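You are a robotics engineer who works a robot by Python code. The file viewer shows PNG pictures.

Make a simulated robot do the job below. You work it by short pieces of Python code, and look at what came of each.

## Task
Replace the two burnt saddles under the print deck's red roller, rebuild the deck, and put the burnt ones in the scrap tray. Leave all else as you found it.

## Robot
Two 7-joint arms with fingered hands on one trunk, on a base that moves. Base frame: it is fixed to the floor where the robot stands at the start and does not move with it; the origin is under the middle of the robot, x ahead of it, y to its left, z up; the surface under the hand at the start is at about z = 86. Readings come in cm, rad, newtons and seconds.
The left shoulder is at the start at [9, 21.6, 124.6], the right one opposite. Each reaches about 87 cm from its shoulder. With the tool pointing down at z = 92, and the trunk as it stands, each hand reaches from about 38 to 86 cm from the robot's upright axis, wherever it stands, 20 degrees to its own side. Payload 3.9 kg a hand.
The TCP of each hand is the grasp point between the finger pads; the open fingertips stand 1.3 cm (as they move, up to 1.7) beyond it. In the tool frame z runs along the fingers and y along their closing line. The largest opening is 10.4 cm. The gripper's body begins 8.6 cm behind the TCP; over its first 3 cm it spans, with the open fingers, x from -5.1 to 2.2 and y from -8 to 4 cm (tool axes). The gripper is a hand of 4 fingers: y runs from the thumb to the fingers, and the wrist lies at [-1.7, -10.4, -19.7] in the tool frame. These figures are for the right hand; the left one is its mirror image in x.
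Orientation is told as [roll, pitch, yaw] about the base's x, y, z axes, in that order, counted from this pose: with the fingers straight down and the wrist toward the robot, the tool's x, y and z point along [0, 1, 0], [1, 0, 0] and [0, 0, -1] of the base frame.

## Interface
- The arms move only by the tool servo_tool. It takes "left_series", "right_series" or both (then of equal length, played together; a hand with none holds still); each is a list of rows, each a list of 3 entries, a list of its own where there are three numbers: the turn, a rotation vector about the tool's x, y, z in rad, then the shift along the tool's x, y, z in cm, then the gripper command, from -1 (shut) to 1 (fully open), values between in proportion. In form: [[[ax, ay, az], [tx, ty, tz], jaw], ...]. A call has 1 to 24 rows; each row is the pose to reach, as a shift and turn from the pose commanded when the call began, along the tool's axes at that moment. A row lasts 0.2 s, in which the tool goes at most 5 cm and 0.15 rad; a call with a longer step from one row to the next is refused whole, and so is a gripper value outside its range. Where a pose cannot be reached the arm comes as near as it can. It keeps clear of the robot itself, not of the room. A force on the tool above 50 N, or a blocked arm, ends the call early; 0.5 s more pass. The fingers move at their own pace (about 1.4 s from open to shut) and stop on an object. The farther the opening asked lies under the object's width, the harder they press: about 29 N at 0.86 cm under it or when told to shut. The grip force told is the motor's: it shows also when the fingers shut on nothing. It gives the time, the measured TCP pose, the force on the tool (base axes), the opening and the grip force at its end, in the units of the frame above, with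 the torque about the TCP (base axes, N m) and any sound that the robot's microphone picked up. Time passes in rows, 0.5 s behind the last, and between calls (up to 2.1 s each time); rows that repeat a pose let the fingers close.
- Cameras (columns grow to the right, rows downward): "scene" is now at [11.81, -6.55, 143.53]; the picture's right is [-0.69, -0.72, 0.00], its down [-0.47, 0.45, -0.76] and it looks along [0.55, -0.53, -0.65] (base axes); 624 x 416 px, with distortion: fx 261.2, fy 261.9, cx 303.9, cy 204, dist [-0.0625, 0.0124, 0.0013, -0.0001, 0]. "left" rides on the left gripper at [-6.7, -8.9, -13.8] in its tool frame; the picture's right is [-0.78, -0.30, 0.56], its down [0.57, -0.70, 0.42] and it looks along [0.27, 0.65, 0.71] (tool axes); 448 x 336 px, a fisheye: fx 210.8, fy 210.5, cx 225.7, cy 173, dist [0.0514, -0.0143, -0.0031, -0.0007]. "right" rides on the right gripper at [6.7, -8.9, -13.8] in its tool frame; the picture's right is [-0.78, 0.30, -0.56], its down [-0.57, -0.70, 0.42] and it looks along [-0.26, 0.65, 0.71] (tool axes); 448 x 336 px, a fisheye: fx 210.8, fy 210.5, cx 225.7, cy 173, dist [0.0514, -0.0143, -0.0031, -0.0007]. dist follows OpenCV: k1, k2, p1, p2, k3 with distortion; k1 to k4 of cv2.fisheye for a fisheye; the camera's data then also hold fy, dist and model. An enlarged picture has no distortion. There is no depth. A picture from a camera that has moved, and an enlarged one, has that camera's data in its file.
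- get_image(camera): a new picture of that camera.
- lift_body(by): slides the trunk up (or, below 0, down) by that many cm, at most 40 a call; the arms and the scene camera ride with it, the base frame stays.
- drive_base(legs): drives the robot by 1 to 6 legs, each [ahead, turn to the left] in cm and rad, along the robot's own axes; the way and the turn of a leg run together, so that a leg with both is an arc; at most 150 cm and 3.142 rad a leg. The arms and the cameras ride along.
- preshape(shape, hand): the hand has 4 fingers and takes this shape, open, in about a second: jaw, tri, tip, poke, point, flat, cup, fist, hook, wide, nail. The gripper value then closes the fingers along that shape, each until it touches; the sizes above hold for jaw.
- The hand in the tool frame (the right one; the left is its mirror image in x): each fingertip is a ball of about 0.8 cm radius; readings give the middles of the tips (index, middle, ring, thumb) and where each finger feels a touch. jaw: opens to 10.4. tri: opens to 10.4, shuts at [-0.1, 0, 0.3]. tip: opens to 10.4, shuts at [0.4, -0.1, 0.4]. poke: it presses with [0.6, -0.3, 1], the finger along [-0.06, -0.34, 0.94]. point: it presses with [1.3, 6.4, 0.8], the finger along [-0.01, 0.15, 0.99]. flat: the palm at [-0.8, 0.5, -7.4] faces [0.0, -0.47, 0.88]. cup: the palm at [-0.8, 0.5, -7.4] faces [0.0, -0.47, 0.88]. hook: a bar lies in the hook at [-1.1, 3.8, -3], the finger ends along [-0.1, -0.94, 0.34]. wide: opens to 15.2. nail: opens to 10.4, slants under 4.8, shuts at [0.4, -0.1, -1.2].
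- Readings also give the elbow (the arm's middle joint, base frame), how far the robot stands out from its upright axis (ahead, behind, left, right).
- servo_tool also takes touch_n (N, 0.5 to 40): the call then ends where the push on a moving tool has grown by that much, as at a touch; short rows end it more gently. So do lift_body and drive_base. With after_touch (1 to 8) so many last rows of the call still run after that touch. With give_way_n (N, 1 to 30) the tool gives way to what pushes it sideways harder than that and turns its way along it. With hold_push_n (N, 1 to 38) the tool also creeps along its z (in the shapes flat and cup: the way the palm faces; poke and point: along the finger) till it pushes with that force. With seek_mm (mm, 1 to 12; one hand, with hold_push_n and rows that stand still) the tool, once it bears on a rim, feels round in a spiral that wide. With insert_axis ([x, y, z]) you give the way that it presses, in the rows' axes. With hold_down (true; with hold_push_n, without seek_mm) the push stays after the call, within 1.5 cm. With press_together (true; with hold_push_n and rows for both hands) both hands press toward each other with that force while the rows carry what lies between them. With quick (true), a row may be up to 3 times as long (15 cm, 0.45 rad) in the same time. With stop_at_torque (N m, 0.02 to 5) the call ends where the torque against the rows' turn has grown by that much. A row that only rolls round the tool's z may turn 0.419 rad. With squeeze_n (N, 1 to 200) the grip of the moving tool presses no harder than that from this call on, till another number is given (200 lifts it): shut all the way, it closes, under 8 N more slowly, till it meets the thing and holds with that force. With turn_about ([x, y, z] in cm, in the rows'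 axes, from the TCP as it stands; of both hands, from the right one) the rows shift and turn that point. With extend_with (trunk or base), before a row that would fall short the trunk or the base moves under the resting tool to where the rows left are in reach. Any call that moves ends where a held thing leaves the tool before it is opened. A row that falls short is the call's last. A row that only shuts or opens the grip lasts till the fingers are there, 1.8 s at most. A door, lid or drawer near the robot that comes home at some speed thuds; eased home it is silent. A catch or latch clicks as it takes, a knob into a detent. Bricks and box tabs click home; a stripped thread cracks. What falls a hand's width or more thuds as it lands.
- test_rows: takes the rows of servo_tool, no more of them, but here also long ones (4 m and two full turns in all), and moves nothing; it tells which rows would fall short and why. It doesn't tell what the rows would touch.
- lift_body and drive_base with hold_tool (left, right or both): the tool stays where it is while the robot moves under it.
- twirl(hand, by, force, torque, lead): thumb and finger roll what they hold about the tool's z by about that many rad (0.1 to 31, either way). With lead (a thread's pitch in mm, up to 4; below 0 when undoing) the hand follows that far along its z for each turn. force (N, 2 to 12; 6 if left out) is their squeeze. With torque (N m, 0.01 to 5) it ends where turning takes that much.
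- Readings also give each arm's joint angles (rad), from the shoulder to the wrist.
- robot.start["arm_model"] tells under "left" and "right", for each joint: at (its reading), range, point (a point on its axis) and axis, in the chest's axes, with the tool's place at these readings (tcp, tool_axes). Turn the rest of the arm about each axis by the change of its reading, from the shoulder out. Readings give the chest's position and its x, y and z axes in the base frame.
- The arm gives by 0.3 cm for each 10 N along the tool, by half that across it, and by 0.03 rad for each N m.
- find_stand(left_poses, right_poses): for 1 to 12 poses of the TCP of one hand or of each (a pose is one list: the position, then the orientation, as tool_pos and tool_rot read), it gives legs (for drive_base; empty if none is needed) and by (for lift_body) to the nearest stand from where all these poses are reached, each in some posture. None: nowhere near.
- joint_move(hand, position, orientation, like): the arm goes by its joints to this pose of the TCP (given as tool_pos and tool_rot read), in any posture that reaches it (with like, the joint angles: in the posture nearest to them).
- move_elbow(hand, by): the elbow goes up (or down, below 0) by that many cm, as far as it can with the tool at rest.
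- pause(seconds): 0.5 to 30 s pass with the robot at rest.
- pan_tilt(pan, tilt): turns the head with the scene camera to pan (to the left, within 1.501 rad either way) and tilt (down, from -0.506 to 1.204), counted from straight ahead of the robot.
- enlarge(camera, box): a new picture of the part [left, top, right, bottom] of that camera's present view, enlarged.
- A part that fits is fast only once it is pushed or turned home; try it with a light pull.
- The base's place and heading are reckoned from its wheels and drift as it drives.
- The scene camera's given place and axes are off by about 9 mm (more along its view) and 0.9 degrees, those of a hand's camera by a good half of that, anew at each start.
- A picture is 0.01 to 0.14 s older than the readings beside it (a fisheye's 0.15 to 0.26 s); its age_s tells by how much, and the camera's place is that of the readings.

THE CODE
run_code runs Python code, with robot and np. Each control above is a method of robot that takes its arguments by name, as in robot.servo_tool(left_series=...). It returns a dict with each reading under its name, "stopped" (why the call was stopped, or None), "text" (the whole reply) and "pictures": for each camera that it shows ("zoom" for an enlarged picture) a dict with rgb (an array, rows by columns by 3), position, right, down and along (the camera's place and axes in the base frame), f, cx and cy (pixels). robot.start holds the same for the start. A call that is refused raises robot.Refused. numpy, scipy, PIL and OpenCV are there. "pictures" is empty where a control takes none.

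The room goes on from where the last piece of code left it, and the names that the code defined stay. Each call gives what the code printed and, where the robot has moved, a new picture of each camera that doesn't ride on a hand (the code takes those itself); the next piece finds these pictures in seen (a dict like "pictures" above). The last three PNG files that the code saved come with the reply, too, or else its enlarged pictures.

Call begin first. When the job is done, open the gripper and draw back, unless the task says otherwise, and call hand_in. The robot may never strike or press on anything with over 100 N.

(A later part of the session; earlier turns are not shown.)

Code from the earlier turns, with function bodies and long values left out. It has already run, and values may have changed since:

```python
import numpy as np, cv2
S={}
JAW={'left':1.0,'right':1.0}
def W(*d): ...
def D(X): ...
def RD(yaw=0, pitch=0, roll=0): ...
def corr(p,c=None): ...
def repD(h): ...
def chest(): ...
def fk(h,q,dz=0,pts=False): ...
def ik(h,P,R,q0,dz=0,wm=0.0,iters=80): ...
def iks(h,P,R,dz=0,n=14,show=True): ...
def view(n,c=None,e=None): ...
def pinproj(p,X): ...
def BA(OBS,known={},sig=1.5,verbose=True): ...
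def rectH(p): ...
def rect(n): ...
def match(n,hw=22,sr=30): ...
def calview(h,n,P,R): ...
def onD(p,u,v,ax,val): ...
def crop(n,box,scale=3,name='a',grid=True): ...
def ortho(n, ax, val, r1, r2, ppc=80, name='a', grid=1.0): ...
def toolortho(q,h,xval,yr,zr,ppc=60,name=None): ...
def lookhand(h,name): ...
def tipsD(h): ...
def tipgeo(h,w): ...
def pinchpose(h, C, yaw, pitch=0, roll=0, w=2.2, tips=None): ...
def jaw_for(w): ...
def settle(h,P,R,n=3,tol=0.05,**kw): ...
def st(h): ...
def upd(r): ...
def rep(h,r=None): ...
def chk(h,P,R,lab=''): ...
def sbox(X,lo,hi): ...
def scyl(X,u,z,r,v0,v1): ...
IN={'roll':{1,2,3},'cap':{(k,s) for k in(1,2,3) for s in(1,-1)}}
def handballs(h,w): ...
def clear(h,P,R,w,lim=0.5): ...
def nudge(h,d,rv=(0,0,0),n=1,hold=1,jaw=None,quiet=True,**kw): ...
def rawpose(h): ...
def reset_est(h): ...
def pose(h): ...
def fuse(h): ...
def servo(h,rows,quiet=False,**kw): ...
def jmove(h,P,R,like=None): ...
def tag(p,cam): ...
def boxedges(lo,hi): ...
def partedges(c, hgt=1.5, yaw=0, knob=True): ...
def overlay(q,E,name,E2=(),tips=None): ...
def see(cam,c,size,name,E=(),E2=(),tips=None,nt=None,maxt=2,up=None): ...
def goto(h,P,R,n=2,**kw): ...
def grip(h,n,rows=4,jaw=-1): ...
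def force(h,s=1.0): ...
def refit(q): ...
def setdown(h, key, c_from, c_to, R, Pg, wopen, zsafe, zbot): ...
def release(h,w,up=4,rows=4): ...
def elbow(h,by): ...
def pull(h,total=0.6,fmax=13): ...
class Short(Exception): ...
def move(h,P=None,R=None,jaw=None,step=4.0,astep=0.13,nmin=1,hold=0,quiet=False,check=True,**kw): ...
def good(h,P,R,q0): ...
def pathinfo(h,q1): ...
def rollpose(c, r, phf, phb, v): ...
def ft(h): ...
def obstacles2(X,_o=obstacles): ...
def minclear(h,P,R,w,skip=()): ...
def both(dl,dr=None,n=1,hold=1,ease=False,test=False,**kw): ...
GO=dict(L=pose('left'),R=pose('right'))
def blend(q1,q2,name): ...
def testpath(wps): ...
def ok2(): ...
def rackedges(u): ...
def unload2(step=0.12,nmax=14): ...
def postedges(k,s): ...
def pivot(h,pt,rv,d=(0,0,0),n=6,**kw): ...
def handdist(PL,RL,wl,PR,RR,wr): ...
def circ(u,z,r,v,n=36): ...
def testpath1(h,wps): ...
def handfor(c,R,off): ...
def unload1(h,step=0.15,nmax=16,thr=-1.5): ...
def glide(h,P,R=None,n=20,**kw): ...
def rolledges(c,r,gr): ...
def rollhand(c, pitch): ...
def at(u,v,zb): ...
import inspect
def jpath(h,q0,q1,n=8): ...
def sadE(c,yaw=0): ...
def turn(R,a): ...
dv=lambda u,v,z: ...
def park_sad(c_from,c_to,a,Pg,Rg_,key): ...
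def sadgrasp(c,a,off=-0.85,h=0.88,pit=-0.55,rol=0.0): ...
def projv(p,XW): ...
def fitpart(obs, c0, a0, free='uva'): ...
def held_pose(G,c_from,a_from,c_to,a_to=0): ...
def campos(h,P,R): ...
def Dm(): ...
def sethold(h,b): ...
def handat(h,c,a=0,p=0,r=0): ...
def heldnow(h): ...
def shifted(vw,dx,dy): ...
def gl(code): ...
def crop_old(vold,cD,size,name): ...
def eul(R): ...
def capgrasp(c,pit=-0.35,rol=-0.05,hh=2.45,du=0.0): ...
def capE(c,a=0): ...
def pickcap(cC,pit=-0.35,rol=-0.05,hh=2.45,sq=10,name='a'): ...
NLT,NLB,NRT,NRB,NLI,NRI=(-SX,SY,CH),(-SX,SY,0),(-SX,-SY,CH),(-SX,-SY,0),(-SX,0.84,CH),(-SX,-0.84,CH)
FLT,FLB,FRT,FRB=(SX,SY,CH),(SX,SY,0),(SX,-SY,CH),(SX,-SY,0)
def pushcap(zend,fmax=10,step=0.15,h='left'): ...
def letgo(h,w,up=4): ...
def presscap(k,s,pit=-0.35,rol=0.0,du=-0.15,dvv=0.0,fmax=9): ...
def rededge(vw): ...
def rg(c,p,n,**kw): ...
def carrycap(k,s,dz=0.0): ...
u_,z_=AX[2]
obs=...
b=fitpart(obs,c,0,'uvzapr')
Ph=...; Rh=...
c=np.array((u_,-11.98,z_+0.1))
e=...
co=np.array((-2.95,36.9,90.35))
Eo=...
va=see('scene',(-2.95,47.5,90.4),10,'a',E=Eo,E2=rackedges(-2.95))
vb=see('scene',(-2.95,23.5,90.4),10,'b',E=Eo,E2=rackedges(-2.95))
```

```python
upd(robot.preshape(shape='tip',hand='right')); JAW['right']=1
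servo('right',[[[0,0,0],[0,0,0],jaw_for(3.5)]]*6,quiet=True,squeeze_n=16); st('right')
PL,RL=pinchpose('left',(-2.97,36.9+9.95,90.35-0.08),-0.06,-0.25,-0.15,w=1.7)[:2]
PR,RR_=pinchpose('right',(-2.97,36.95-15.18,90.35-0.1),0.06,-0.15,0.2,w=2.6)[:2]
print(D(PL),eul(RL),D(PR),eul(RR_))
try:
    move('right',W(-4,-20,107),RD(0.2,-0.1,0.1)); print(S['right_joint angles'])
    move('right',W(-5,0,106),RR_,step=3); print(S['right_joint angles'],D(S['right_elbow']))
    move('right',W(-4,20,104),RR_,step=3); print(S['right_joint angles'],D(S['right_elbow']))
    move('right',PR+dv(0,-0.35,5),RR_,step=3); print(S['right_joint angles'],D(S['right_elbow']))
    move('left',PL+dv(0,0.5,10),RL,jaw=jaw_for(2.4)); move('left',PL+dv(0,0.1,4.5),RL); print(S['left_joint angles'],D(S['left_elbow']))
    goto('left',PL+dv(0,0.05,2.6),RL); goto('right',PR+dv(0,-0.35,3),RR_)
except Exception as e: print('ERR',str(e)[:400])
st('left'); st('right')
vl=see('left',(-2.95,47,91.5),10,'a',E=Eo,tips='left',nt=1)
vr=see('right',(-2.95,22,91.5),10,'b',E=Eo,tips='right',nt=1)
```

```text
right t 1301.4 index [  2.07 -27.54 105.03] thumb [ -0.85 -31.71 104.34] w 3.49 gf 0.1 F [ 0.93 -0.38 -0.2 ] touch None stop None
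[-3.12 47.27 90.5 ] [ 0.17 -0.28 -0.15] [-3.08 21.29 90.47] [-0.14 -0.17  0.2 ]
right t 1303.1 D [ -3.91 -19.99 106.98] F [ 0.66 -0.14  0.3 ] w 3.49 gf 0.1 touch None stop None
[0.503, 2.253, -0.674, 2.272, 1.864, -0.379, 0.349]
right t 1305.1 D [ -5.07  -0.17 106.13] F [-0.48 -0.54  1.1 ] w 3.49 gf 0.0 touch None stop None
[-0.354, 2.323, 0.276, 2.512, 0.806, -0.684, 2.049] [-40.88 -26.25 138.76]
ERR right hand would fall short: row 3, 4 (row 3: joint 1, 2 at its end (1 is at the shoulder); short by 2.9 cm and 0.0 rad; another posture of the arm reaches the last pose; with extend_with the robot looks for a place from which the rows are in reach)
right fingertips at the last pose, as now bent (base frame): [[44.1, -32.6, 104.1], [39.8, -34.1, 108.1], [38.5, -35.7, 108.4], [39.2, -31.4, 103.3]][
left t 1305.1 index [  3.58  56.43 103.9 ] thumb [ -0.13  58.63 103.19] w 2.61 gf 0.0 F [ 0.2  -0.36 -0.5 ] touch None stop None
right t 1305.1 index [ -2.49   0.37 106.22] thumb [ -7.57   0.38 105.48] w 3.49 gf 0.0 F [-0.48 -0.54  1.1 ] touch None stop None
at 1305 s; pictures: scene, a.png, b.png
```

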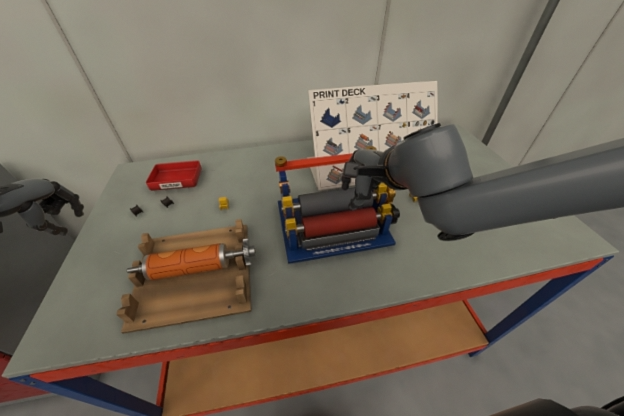

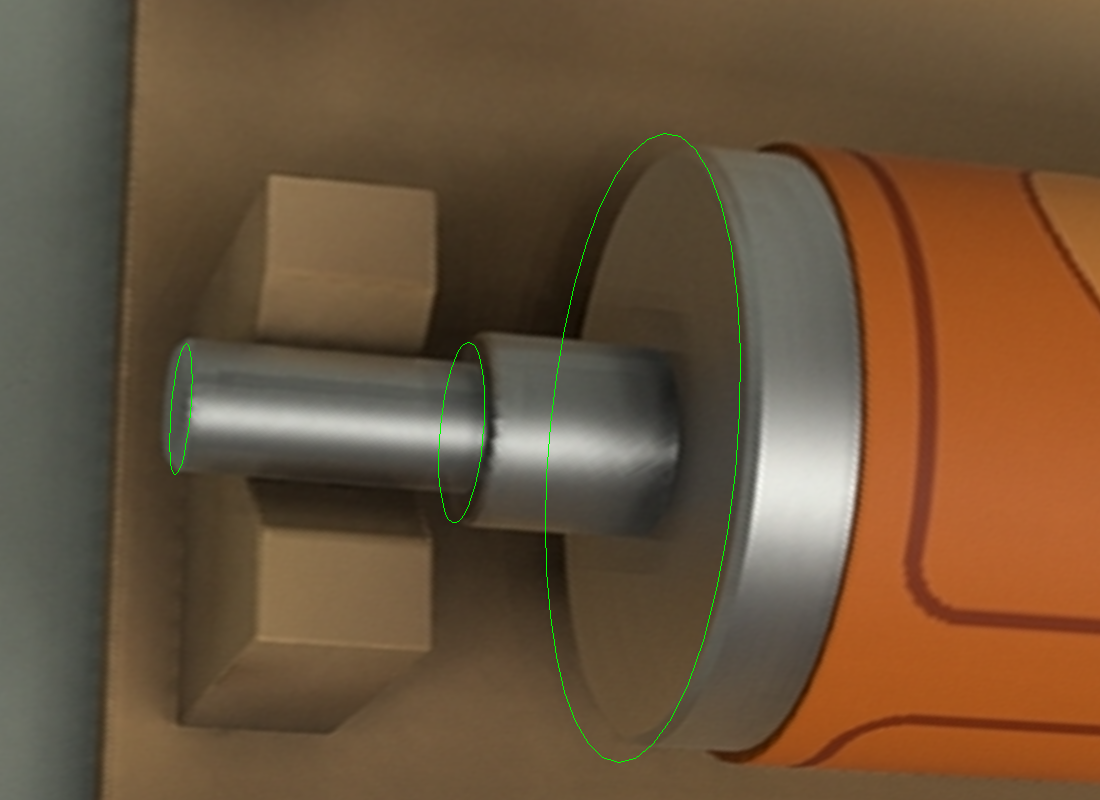

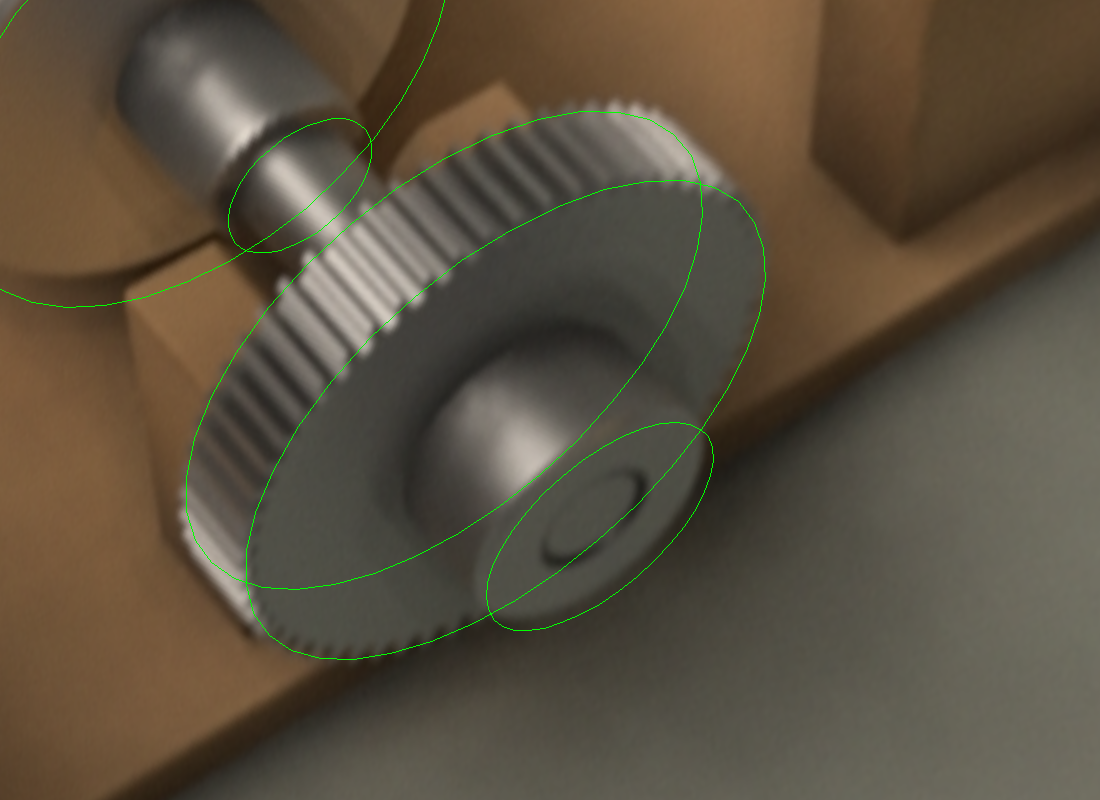

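```python
q0=np.array(S['right_joint angles'])
for X in ((-3,0,108),(-2,8,109),(-4,-8,108)):
    qb=ik('right',W(*X),RR_,np.array([0.5,0.9,-0.6,2.3,0.3,-1.4,1.2]))
    print(X,np.round(qb[0],2),np.round(qb[1:],3)); jpath('right',q0,qb[0],4)
```

```text
(-3, 0, 108) [ 0.43  0.98 -0.33  2.46  0.62 -1.61  1.24] [0.   0.   0.06]
   [ -5.2  -0.1 106.1] [ 0.21  0.15 -0.97]
   [ -2.5  -7.1 110.4] [ 0.35  0.06 -0.93]
   [ -1.9 -10.  110.6] [ 0.37  0.05 -0.93]
   [ -1.9  -7.5 108.9] [ 0.32  0.1  -0.94]
   [ -3.  -0. 108.] [ 0.22  0.15 -0.97]
(-2, 8, 109) [ 0.69  0.77 -0.57  2.36  0.49 -1.77  1.33] [0.   0.   0.15]
   [ -5.2  -0.1 106.1] [ 0.21  0.15 -0.97]
   [ -1.3  -8.8 111.3] [ 0.39  0.06 -0.92]
   [ -0.1 -10.9 110.7] [ 0.41  0.06 -0.91]
   [  0.4  -4.4 108.6] [ 0.34  0.13 -0.93]
   [ -2.   8. 109.] [ 0.22  0.15 -0.97]
(-4, -8, 108) [ 0.13  1.13  0.01  2.47  0.8  -1.44  1.1 ] [0.   0.   0.04]
   [ -5.2  -0.1 106.1] [ 0.21  0.15 -0.97]
   [ -3.1  -5.5 109.9] [ 0.32  0.08 -0.95]
   [ -2.8  -9.3 110.9] [ 0.33  0.06 -0.94]
   [ -3.2 -10.3 109.8] [ 0.29  0.08 -0.95]
   [ -4.  -8. 108.] [ 0.22  0.15 -0.97]
at 1305 s; pictures: none, as the robot has not moved
```

```python
try:
    jmove('right',W(-2,8,109),RR_,like=[0.69,0.77,-0.57,2.36,0.49,-1.77,1.33])
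    move('right',W(-3,20,105),RR_,step=3); print(S['right_joint angles'],D(S['right_elbow']))
    move('right',PR+dv(0,-0.35,5),RR_,step=3); print(S['right_joint angles'],D(S['right_elbow']))
    move('left',PL+dv(0,0.5,10),RL,jaw=jaw_for(2.3)); move('left',PL+dv(0,0.1,4.5),RL); print(S['left_joint angles'],D(S['left_elbow']))
    goto('left',PL+dv(0,0.05,2.6),RL); goto('right',PR+dv(0,-0.35,3),RR_)
except Exception as e: print('ERR',str(e)[:400])
st('left'); st('right')
vl=see('left',(-2.95,47,91.5),10,'a',E=Eo,tips='left',nt=1)
vr=see('right',(-2.95,22,91.5),10,'b',E=Eo,tips='right',nt=1)
```

```text
right t 1308.0 D [ -2.05   7.98 109.03] F [ 0.15 -0.17  0.5 ] w 3.49 gf 0.0 touch None stop None
right D [ -2.05   7.98 109.03] joints [0.808, 1.004, -0.698, 2.395, 0.639, -1.632, 1.511] elbow [-27.52 -25.5  111.83]
right t 1309.5 D [ -3.08  19.96 104.94] F [-0.75  0.11 -0.1 ] w 3.53 gf 0.0 touch None stop None
[0.983, 0.651, -1.007, 2.213, 0.438, -1.745, 1.674] [-21.71 -16.08 109.49]
right t 1310.7 D [-3.03 20.98 95.39] F [-1.07 -1.42  0.9 ] w 3.53 gf 0.1 touch None stop None
[0.878, 0.637, -1.196, 2.114, 0.241, -1.578, 1.754] [-23.76 -16.34 106.59]
left t 1312.3 D [ -3.13  47.72 100.5 ] F [0.65 0.27 0.  ] w 2.16 gf 0.0 touch None stop None
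left t 1313.3 D [-3.14 47.39 95.  ] F [ 0.9  -0.28 -0.3 ] w 2.16 gf 0.0 touch None stop None
[1.059, 1.808, -1.682, 2.302, 0.021, -0.604, 2.047] [-44.08  67.2  127.24]
left t 1317.1 index [-1.08 46.91 93.3 ] thumb [-4.96 46.83 92.3 ] w 2.21 gf 0.1 F [-0.38  1.04 -0.3 ] touch [None, None, None, [-0.82, -2.25, 0.26]] stop None
right t 1317.1 index [-0.49 21.51 93.58] thumb [-5.57 21.51 92.84] w 3.53 gf 0.0 F [ 0.19  0.05 -0.3 ] touch None stop None
at 1317 s; pictures: scene, a.png, b.png
```

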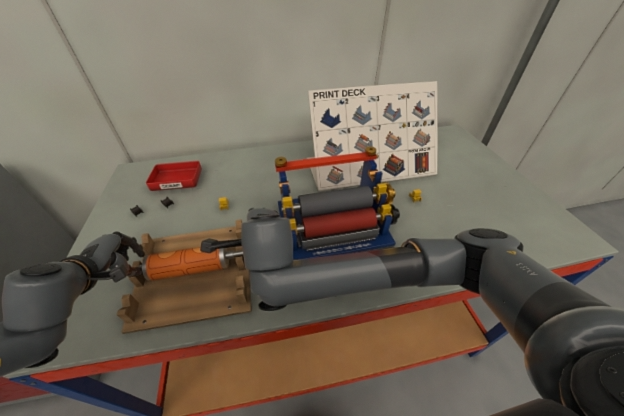

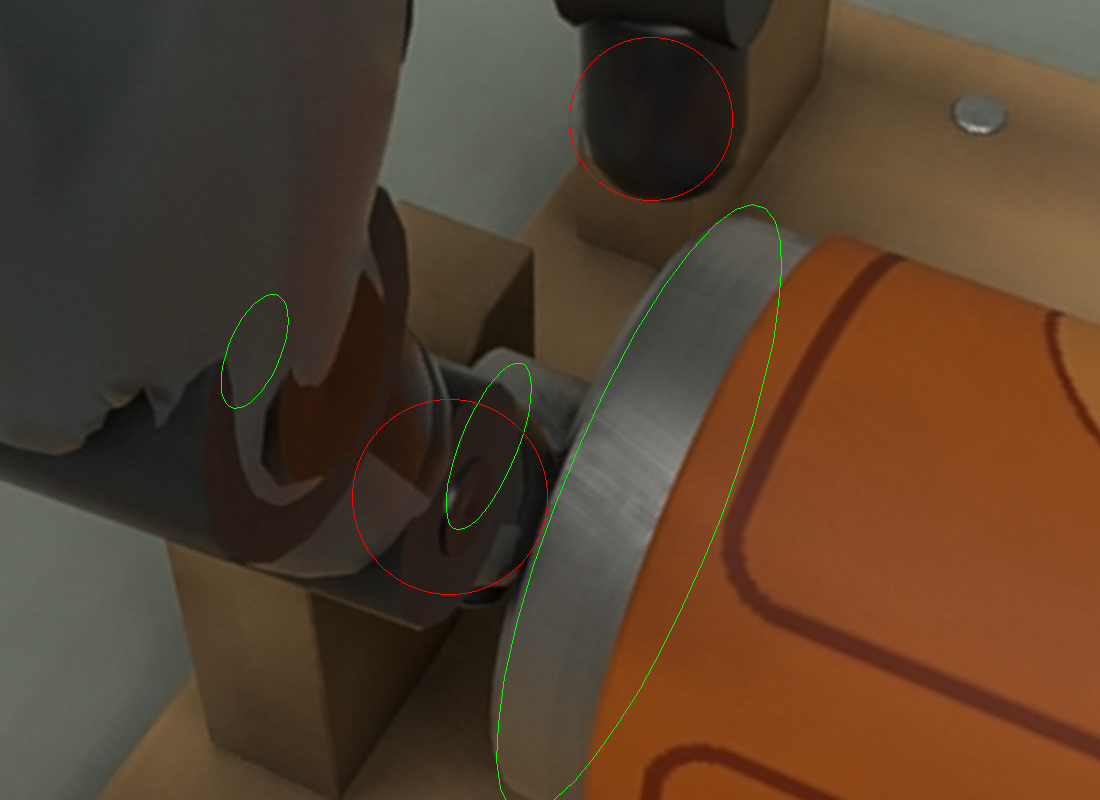

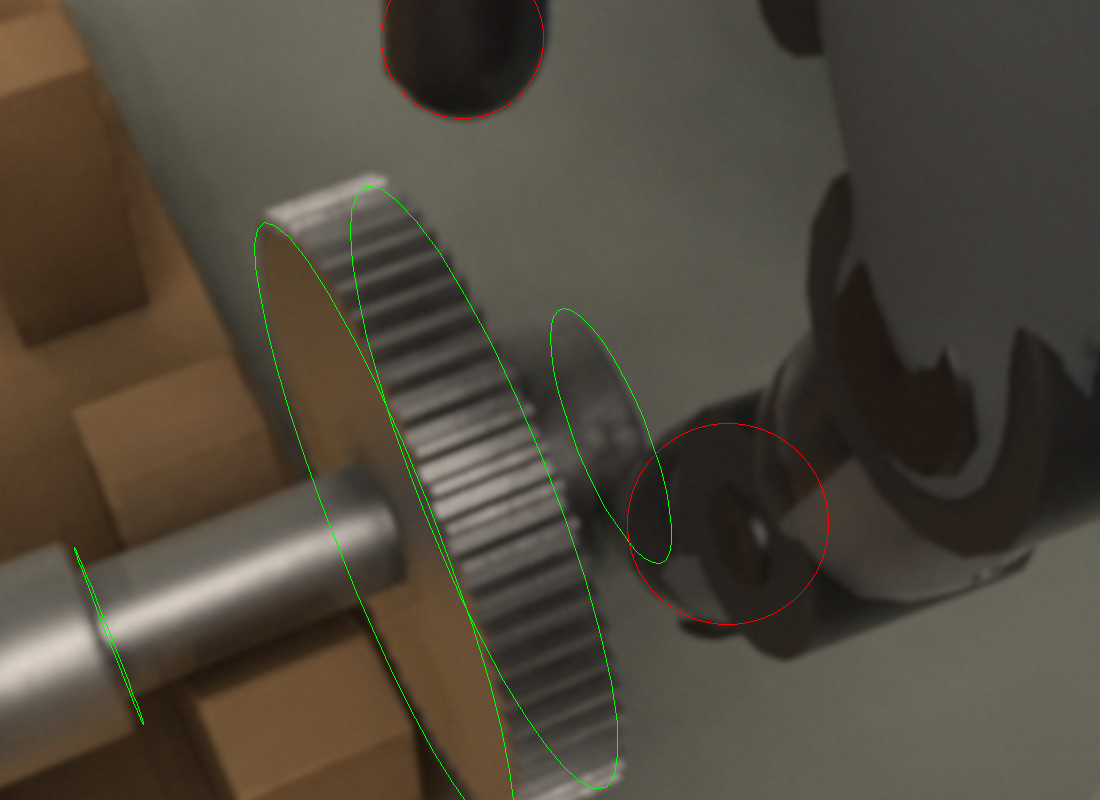

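```python
goto('left',PL+dv(0,0.15,2.5),RL)
glide('left',PL+dv(0,0.15,0),RL,n=12,touch_n=3); st('left'); print(S['stopped'])
glide('right',PR+dv(0,-0.35,0),RR_,n=10,touch_n=3); st('right'); print(S['stopped'])
nudge('right',(0,0.6,0),n=8,hold=0,touch_n=1.5); st('right'); print(D(pose('right')[0]))
vl=see('left',(-2.95,47,91),9,'a',E=Eo,tips='left',nt=1)
vr=see('right',(-2.95,22,91),9,'b',E=Eo,tips='right',nt=1)
```

```text
[-3.09 47.43 90.53] [-0.14 -0.24  0.6 ] [0.01 0.02 0.  ] 2.22 0.0 
left t 1320.6 index [-1.06 47.   90.74] thumb [-4.94 46.91 89.74] w 2.22 gf 0.0 F [-0.14 -0.24  0.6 ] touch None stop None
None
[-3.09 20.96 90.45] [-0.24 -0.27 -0.8 ] [ 0.03 -0.03  0.  ] 3.53 0.1 
right t 1323.0 index [-0.51 21.5  90.55] thumb [-5.59 21.5  89.8 ] w 3.53 gf 0.1 F [-0.24 -0.27 -0.8 ] touch None stop None
None
right t 1325.4 D [-3.22 21.32 90.45] F [-0.52 -1.17  0.2 ] w 3.28 gf 0.1 touch [None, None, None, [0.71, -2.84, 0.46]] stop stopped in row 8 (right hand): the force on the tool changed by as much as was asked; the commanded pose now lies on the row's line, as far along as the tool got
right t 1325.4 index [-0.64 21.86 90.54] thumb [-5.72 21.87 89.8 ] w 3.28 gf 0.1 F [-0.52 -1.17  0.2 ] touch [None, None, None, [0.71, -2.84, 0.46]] stop stopped in row 8 (right hand): the force on the tool changed by as much as was asked; the commanded pose now lies on the row's line, as far along as the tool got
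[-3.22 21.32 90.45]
at 1325 s; pictures: scene, a.png, b.png
```

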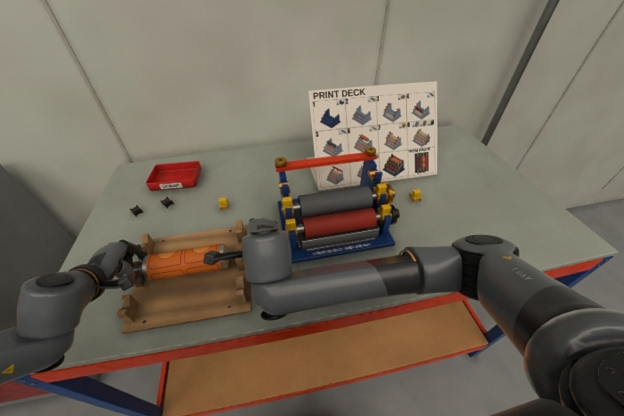

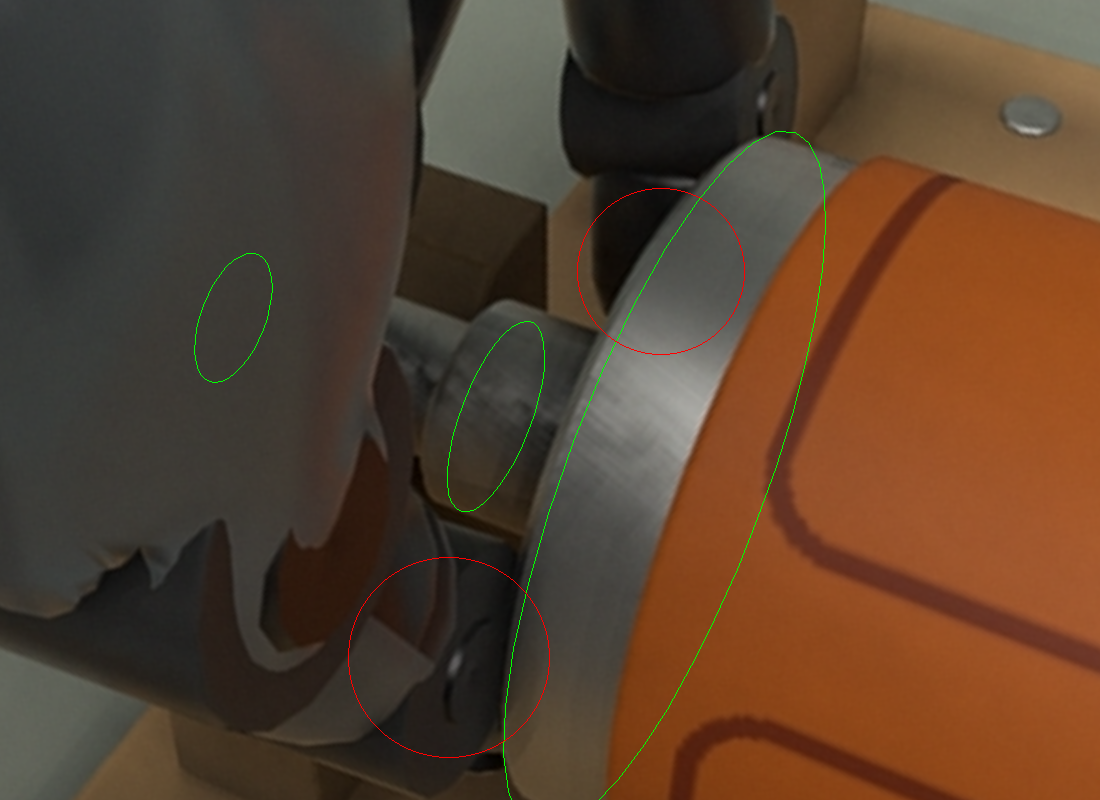

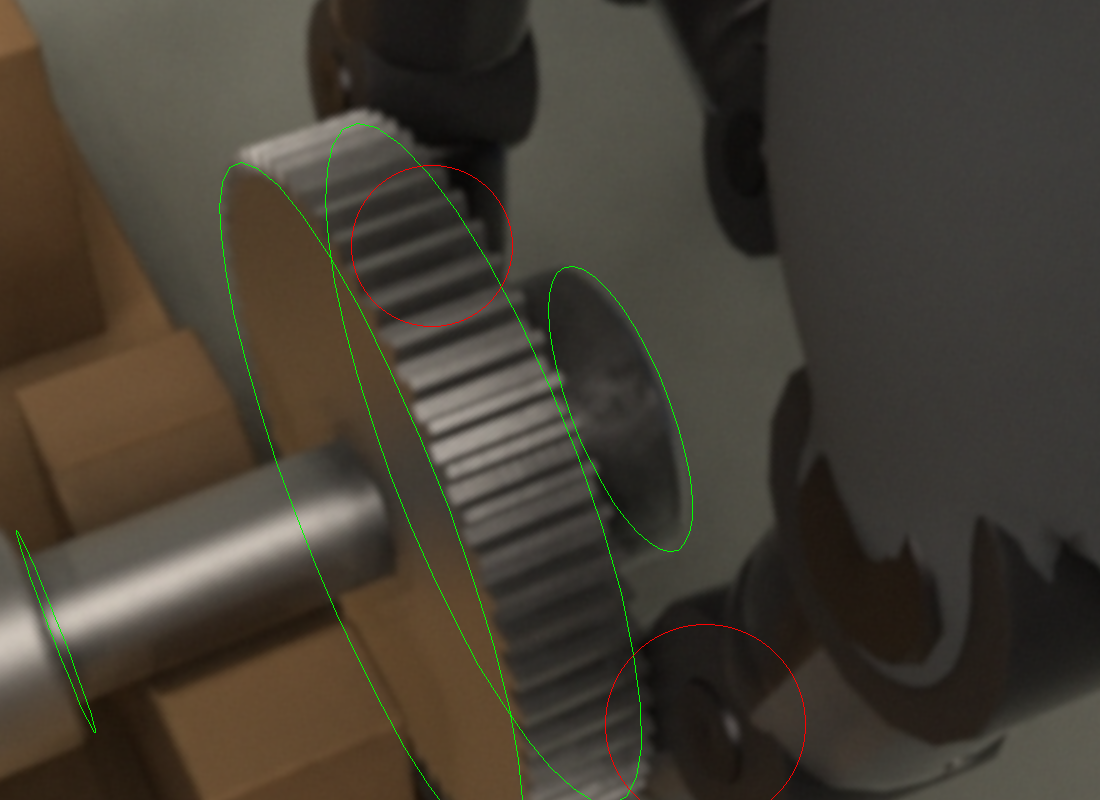

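```python
nudge('right',(0.25,-0.03,0.02),n=2,hold=0); nudge('left',(0.07,0,0),n=1,hold=0)
grip('left',16,rows=6); grip('right',16,rows=6)
grip('left',20,rows=3); grip('right',20,rows=3)
GO['L2']=pose('left'); GO['R2']=pose('right'); print(D(GO['L2'][0]),D(GO['R2'][0]))
both((0,0,1.4),n=7,hold=2); st('left'); st('right')
co=np.array((-2.92,36.95,91.6)); Eo=rolledges(co,3.0,3.0)+circ(co[0],co[2],0.85,co[1]+10.7)+circ(co[0],co[2],0.85,co[1]-10.7)+circ(co[0],co[2],3.0,co[1]-14.3)+circ(co[0],co[2],1.3,co[1]-15.7)
vl=see('left',(-2.95,47,92),9,'a',E=Eo,tips='left',nt=1)
vr=see('right',(-2.95,22,92),9,'b',E=Eo,tips='right',nt=1)
```

```text
left t 1328.8 index [-1.71 46.81 90.55] thumb [-4.42 47.18 89.85] w 1.04 gf 6.9 F [-1.34 -1.18  0.5 ] touch [[-0.71, 0.63, 0.34], None, None, [-0.09, -0.94, 0.23]] stop None
right t 1330.5 index [-1.43 21.89 90.44] thumb [-4.89 21.63 89.97] w 1.9 gf 16.3 F [ 1.34 -0.78  0.  ] touch [[0.83, 0.78, 0.36], None, None, [0.01, -1.53, 0.01]] stop None
left t 1331.2 index [-1.69 46.82 90.57] thumb [-4.39 47.19 89.87] w 1.07 gf 8.6 F [-0.29 -0.49 -0.1 ] touch [[-0.7, 0.62, 0.26], None, None, [-0.13, -1.01, 0.18]] stop None
right t 1332.2 index [-1.46 21.96 90.44] thumb [-4.85 21.68 90.05] w 1.81 gf 19.9 F [ 1.36 -0.06  0.  ] touch [[0.76, 0.85, 0.34], None, None, [-0.08, -1.57, 0.14]] stop None
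[-2.99 47.4  90.57] [-2.92 21.35 90.48]
L [-2.99 47.4  91.98] [ 0.58 -1.81 -6.5 ] 0.99 19.9 | R [-2.93 21.39 91.9 ] [-0.76  0.52 -6.7 ] 1.8 20.4 
left t 1334.7 index [-1.76 46.77 91.96] thumb [-4.33 47.12 91.31] w 0.99 gf 19.9 F [ 0.58 -1.81 -6.5 ] touch [[-0.72, 0.62, 0.29], None, None, [-0.01, -1.01, 0.17]] stop None
right t 1334.7 index [-1.47 21.99 91.85] thumb [-5.   21.75 91.4 ] w 1.8 gf 20.4 F [-0.76  0.52 -6.7 ] touch [[0.79, 0.92, 0.29], None, None, [-0.02, -1.67, -0.03]] stop None
at 1335 s; pictures: scene, a.png, b.png
```

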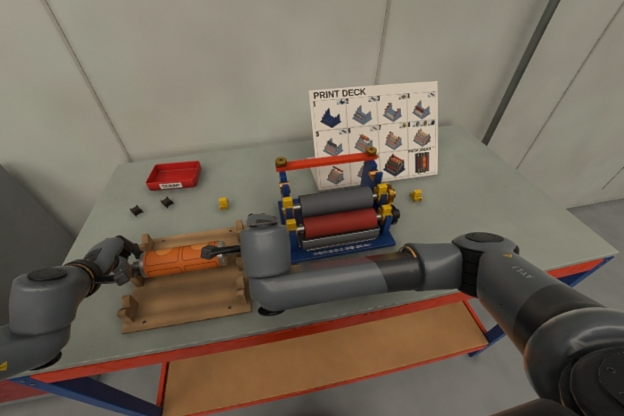

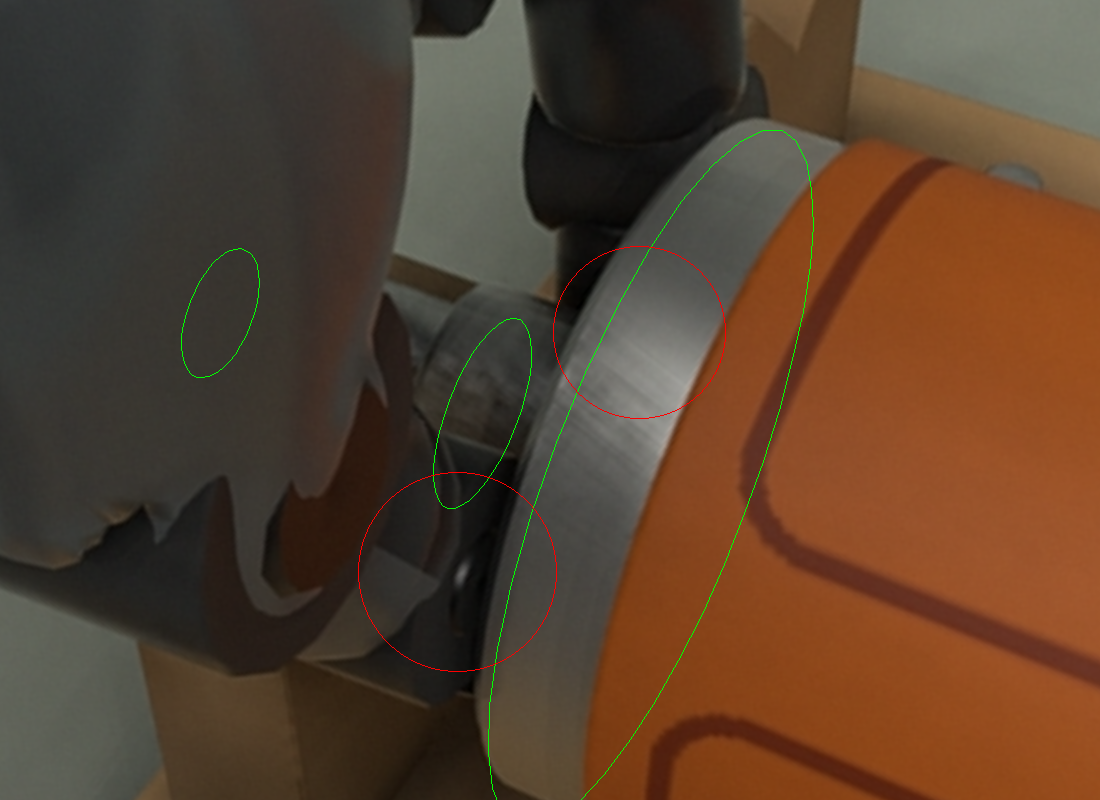

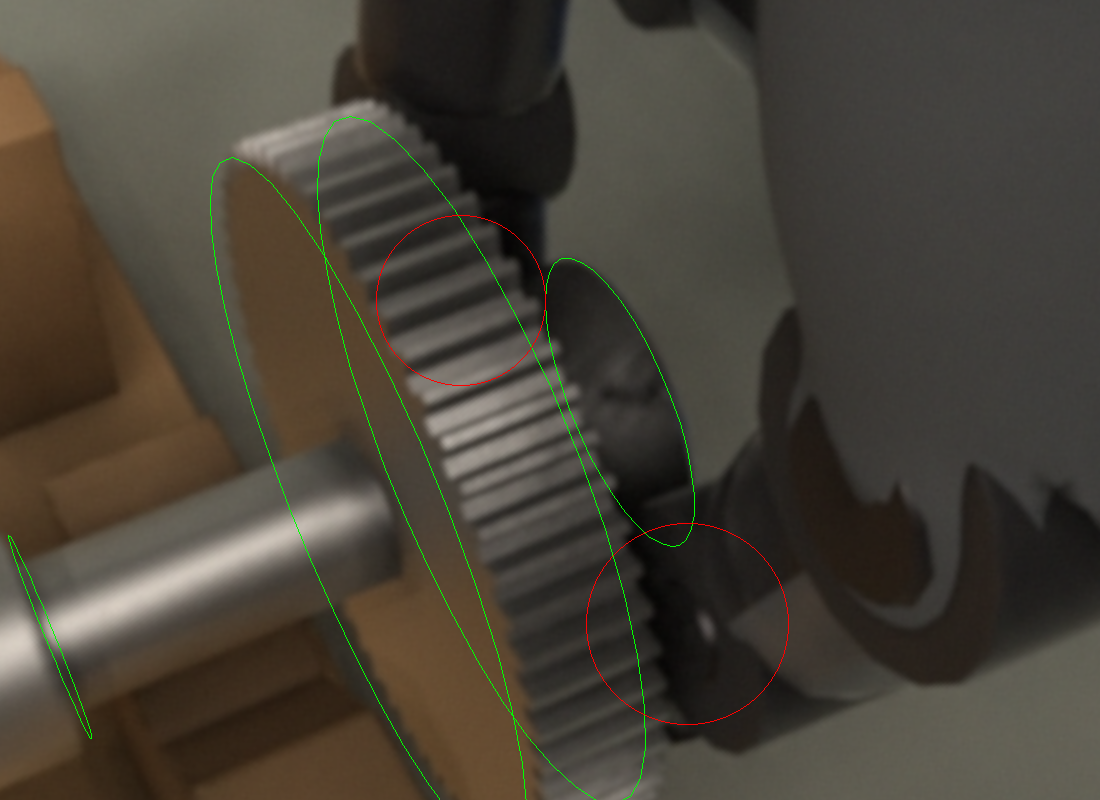

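```python
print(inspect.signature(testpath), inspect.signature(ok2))
try: print(testpath([(5.6,0,14.3),(5.6,-37.1,14.3),(11.7,-37.1,13),(11.7,-37.1,7.8)]))
except Exception as e: print('ERR',repr(e)[:300])
both((0,0,5),n=8,ease=True,touch_n=6); print(S['stopped'])
both((5.6,0,9.3),n=12,ease=True,touch_n=6); print(S['stopped'],S['left_joint angles'],S['right_joint angles']); st('left'); st('right')
```

```text
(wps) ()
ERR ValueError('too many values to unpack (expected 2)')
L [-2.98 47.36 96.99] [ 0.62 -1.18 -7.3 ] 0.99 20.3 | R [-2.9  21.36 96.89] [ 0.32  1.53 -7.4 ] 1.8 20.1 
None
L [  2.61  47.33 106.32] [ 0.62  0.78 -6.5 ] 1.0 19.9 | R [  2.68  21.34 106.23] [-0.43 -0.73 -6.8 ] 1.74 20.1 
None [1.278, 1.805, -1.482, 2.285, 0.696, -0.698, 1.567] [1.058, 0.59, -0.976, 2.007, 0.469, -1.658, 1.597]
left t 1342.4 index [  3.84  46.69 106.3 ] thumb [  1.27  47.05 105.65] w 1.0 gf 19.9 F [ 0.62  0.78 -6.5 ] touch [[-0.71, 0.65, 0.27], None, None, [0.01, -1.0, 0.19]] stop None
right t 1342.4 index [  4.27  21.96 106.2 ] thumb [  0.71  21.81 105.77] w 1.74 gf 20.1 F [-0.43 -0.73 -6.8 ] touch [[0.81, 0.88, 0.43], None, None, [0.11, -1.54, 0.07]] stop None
at 1342 s; pictures: scene
```

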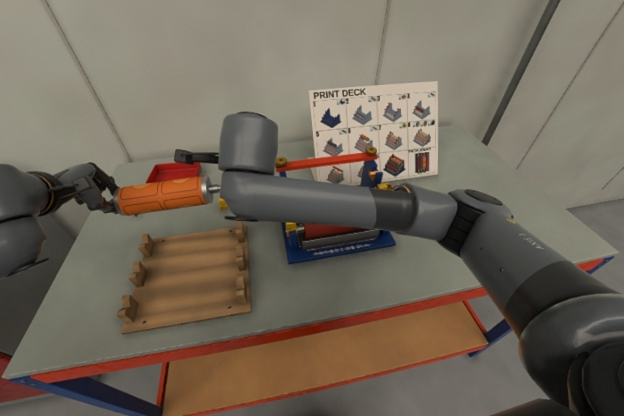

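```python
def test2(wps):
    kw={}
    for h in ('left','right'):
        P_,R_=pose(h); kw[h+'_series']=[[[0,0,0],[float(x) for x in R_.T@dv(*w_)],-1] for w_ in wps]
    r_=robot.test_rows(**kw); return r_['text'][:600]
print(test2([(0,-5*i-2.2,0) for i in range(1,8)]+[(3,-37.2,0),(6.1,-37.2,-1),(6.1,-37.2,-4),(6.1,-37.2,-6.7)]))
```

```text
every row is in reach
left fingertips at the last pose, as now bent (base frame): [[52.2, -46.3, 99.7], [49.8, -43.1, 104.9], [49.6, -41.1, 105.0], [49.9, -45.3, 99.0]]
right fingertips at the last pose, as now bent (base frame): [[46.4, -70.3, 99.6], [42.9, -72.3, 105.0], [41.8, -74.0, 105.2], [43.0, -69.7, 99.2]]
at 1342 s; pictures: scene
```

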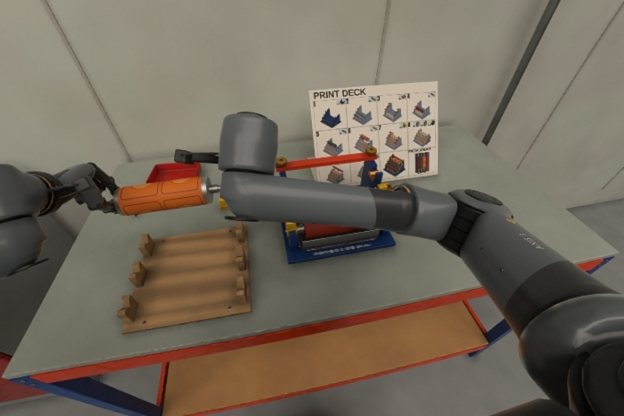

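```python
both((0,-18.5,0),n=14,ease=True,touch_n=6); print(S['stopped'],S['left_joint angles'],S['right_joint angles'])
if not S['stopped']:
    both((0,-18.6,0),n=14,ease=True,touch_n=6); print(S['stopped'],S['left_joint angles'],S['right_joint angles'])
if not S['stopped']:
    both((5.9,0,-1.0),n=10,ease=True,touch_n=5); print(S['stopped'])
if not S['stopped']:
    both((0,0,-2.3),n=6,ease=True,touch_n=4); print(S['stopped'])
def ocen():
    dl=D(pose('left')[0])-D(GO['L2'][0]); dr=D(pose('right')[0])-D(GO['R2'][0]); return np.array((-2.92,36.97,90.35))+(dl+dr)/2, dl-dr
def oE(co): return rolledges(co,3.0,3.0)+circ(co[0],co[2],0.85,co[1]+10.7)+circ(co[0],co[2],0.85,co[1]-10.7)+circ(co[0],co[2],3.0,co[1]-14.3)
co,dd=ocen(); print(co,dd); st('left'); st('right')
S3=lambda s: postedges(3,s)+sadE((8.81,s*11.98,98.2))
va=see('scene',(8.8,11.5,101),9,'a',E=oE(co),E2=S3(1))
vl=see('left',(8.8,11.5,101),9,'b',E=oE(co),E2=S3(1),nt=1)
vr=see('right',(8.8,-12,101),9,'c',E=oE(co),E2=S3(-1),nt=1)
```

```text
L [  2.6   28.91 106.41] [-0.23 -1.09 -8.1 ] 0.93 20.3 | R [  2.69   2.9  106.22] [-0.25  0.97 -7.3 ] 1.7 19.8 
None [1.415, 1.311, -1.48, 2.311, 0.609, -1.18, 1.857] [0.695, 1.098, -0.642, 2.276, 0.649, -1.419, 1.391]
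L [  2.54  10.22 106.31] [-1.15  0.42 -7.6 ] 0.92 19.8 | R [  2.7  -15.71 106.23] [ 0.25 -0.55 -7.8 ] 1.7 19.7 
None [1.562, 0.686, -1.489, 1.998, 0.665, -1.461, 2.019] [0.101, 1.499, -0.077, 2.187, 1.007, -0.979, 1.063]
L [  8.49  10.26 105.38] [ 0.28 -1.06 -7.4 ] 0.92 19.5 | R [  8.59 -15.73 105.27] [-1.49  0.54 -6.9 ] 1.64 20.2 
None
L [  8.52  10.23 103.08] [ 1.01  2.44 -8.2 ] 0.92 19.7 | R [  8.64 -15.75 103.03] [ 0.13 -0.9  -7.3 ] 1.66 20.5 
None
[  8.62  -0.17 102.88] [-0.05 -0.07 -0.03]
left t 1364.7 index [  9.78   9.6  103.21] thumb [  7.13   9.94 102.51] w 0.92 gf 19.7 F [ 1.01  2.44 -8.2 ] touch [[-0.72, 0.52, 0.29], None, None, [-0.06, -1.02, 0.24]] stop None
right t 1364.7 index [ 10.17 -15.09 102.98] thumb [  6.78 -15.46 102.59] w 1.66 gf 20.5 F [ 0.13 -0.9  -7.3 ] touch [[0.72, 1.05, 0.41], None, None, [0.07, -1.51, 0.16]] stop None
at 1365 s; pictures: scene, a.png, b.png, c.png
```

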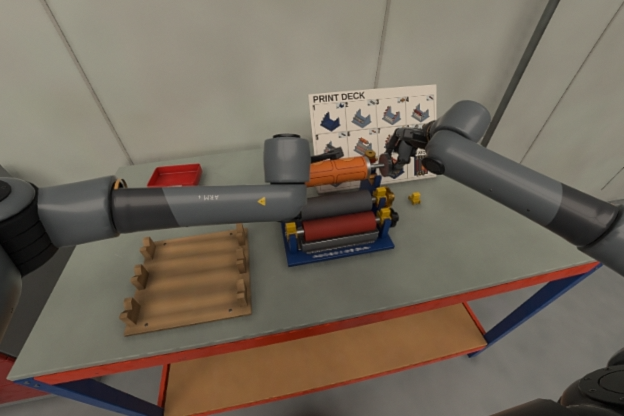

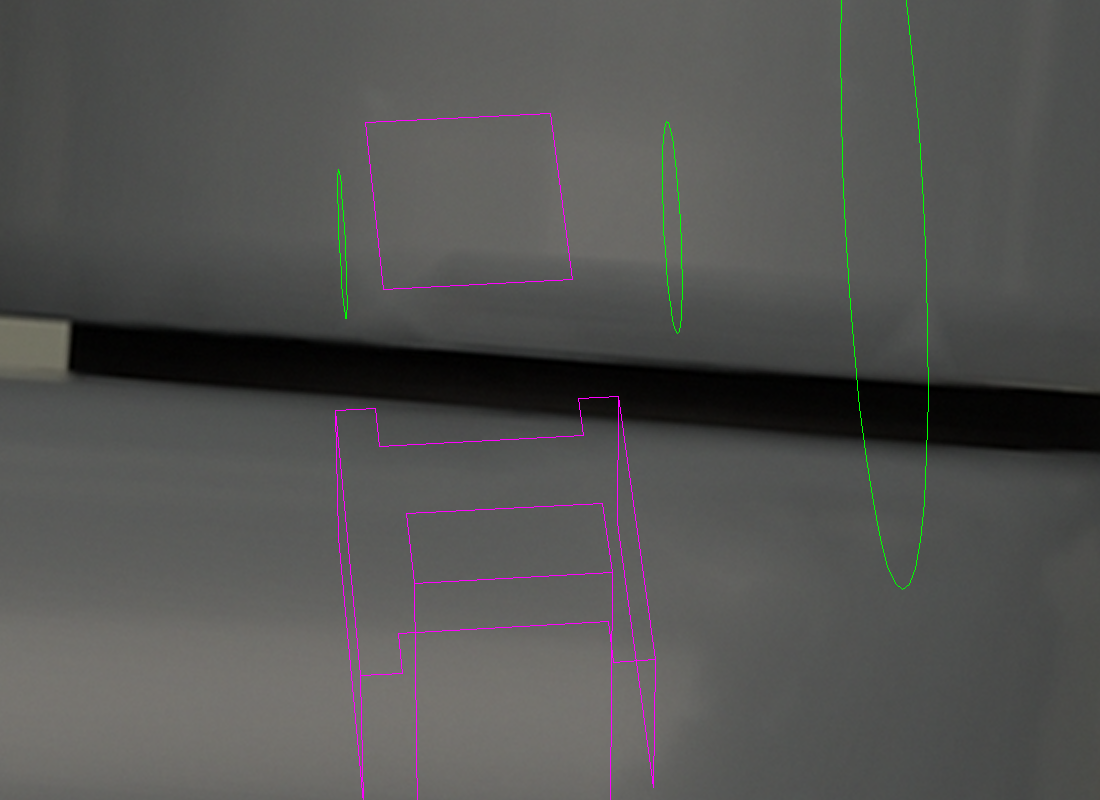

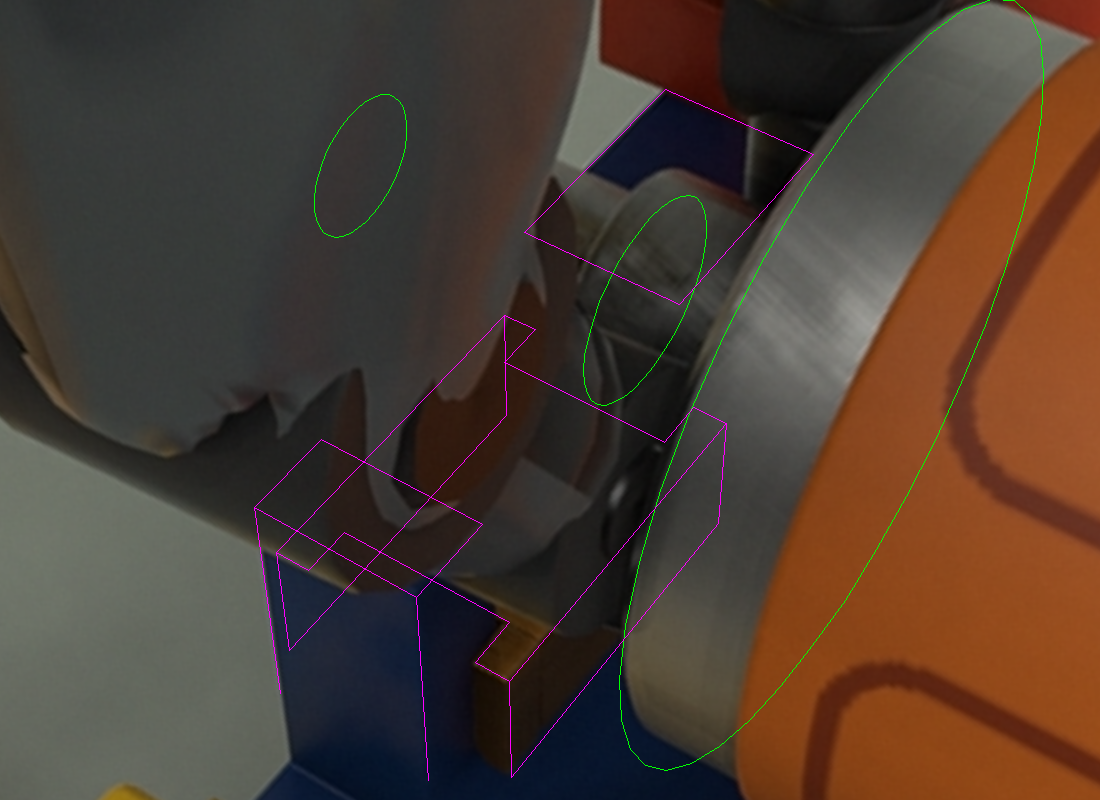

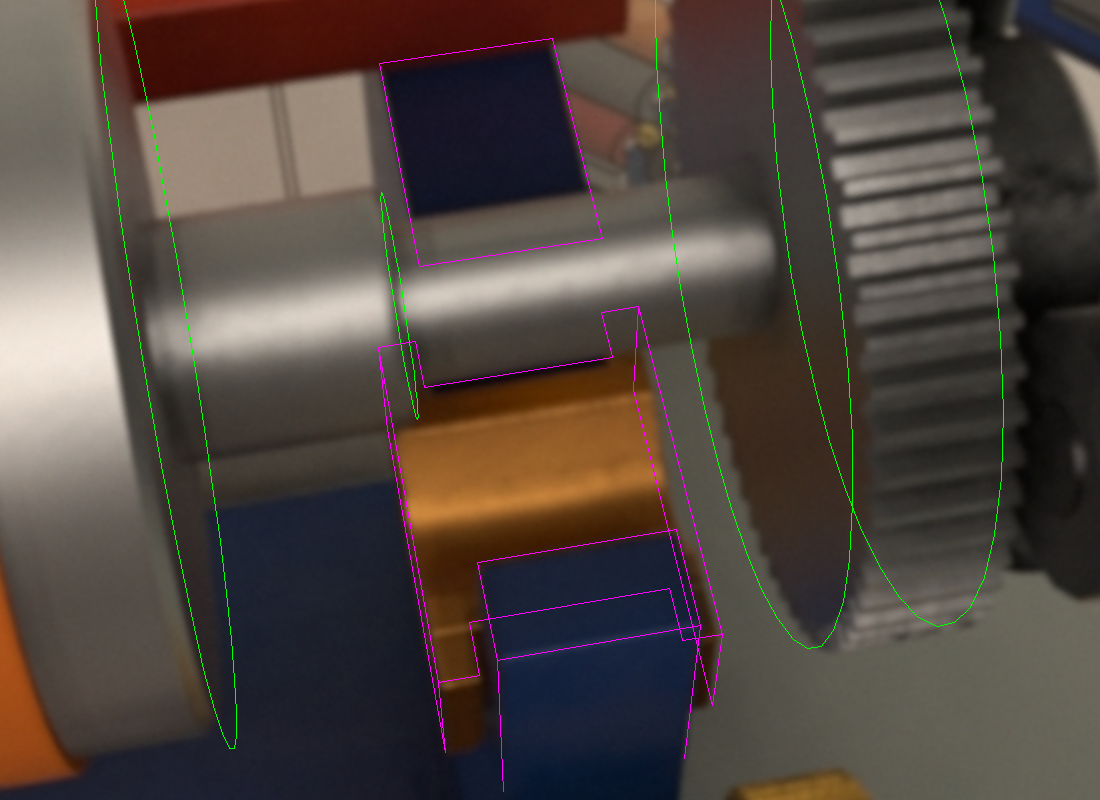

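```python
both((0.17,0.08,0),(0.2,0.08,0),n=2)
both((0,0,-2.1),n=12,ease=True,touch_n=3); print(S['stopped'])
co,dd=ocen(); print(co,dd); st('left'); st('right')
vl=see('left',(8.8,11.5,100.3),8,'b',E=oE(co),E2=S3(1),nt=1)
vr=see('right',(8.8,-12,100.3),7,'c',E=oE(co),E2=S3(-1),nt=1)
vs=see('scene',(8.8,-12,100),11,'a',E=oE(co),E2=S3(-1))
```

```text
L [  8.69  10.26 103.04] [ 0.64  1.1  -7.6 ] 0.92 20.4 | R [  8.81 -15.64 103.01] [-0.23 -0.68 -6.9 ] 1.66 20.5 
L [  8.66  10.29 100.92] [-0.2   0.77 -6.7 ] 0.93 20.0 | R [  8.81 -15.63 100.93] [ 0.11 -0.8  -6.7 ] 1.66 19.6 
None
[  8.77  -0.08 100.75] [-0.07 -0.13 -0.09]
left t 1368.8 index [  9.92   9.66 101.06] thumb [  7.32   9.94 100.23] w 0.93 gf 20.0 F [-0.2   0.77 -6.7 ] touch [[-0.71, 0.62, 0.29], None, None, [-0.18, -1.0, 0.22]] stop None
right t 1368.8 index [ 10.33 -14.97 100.89] thumb [  6.94 -15.34 100.5 ] w 1.66 gf 19.6 F [ 0.11 -0.8  -6.7 ] touch [[0.85, 0.95, 0.45], None, None, [0.06, -1.51, 0.1]] stop None
at 1369 s; pictures: scene, b.png, c.png, a.png
```

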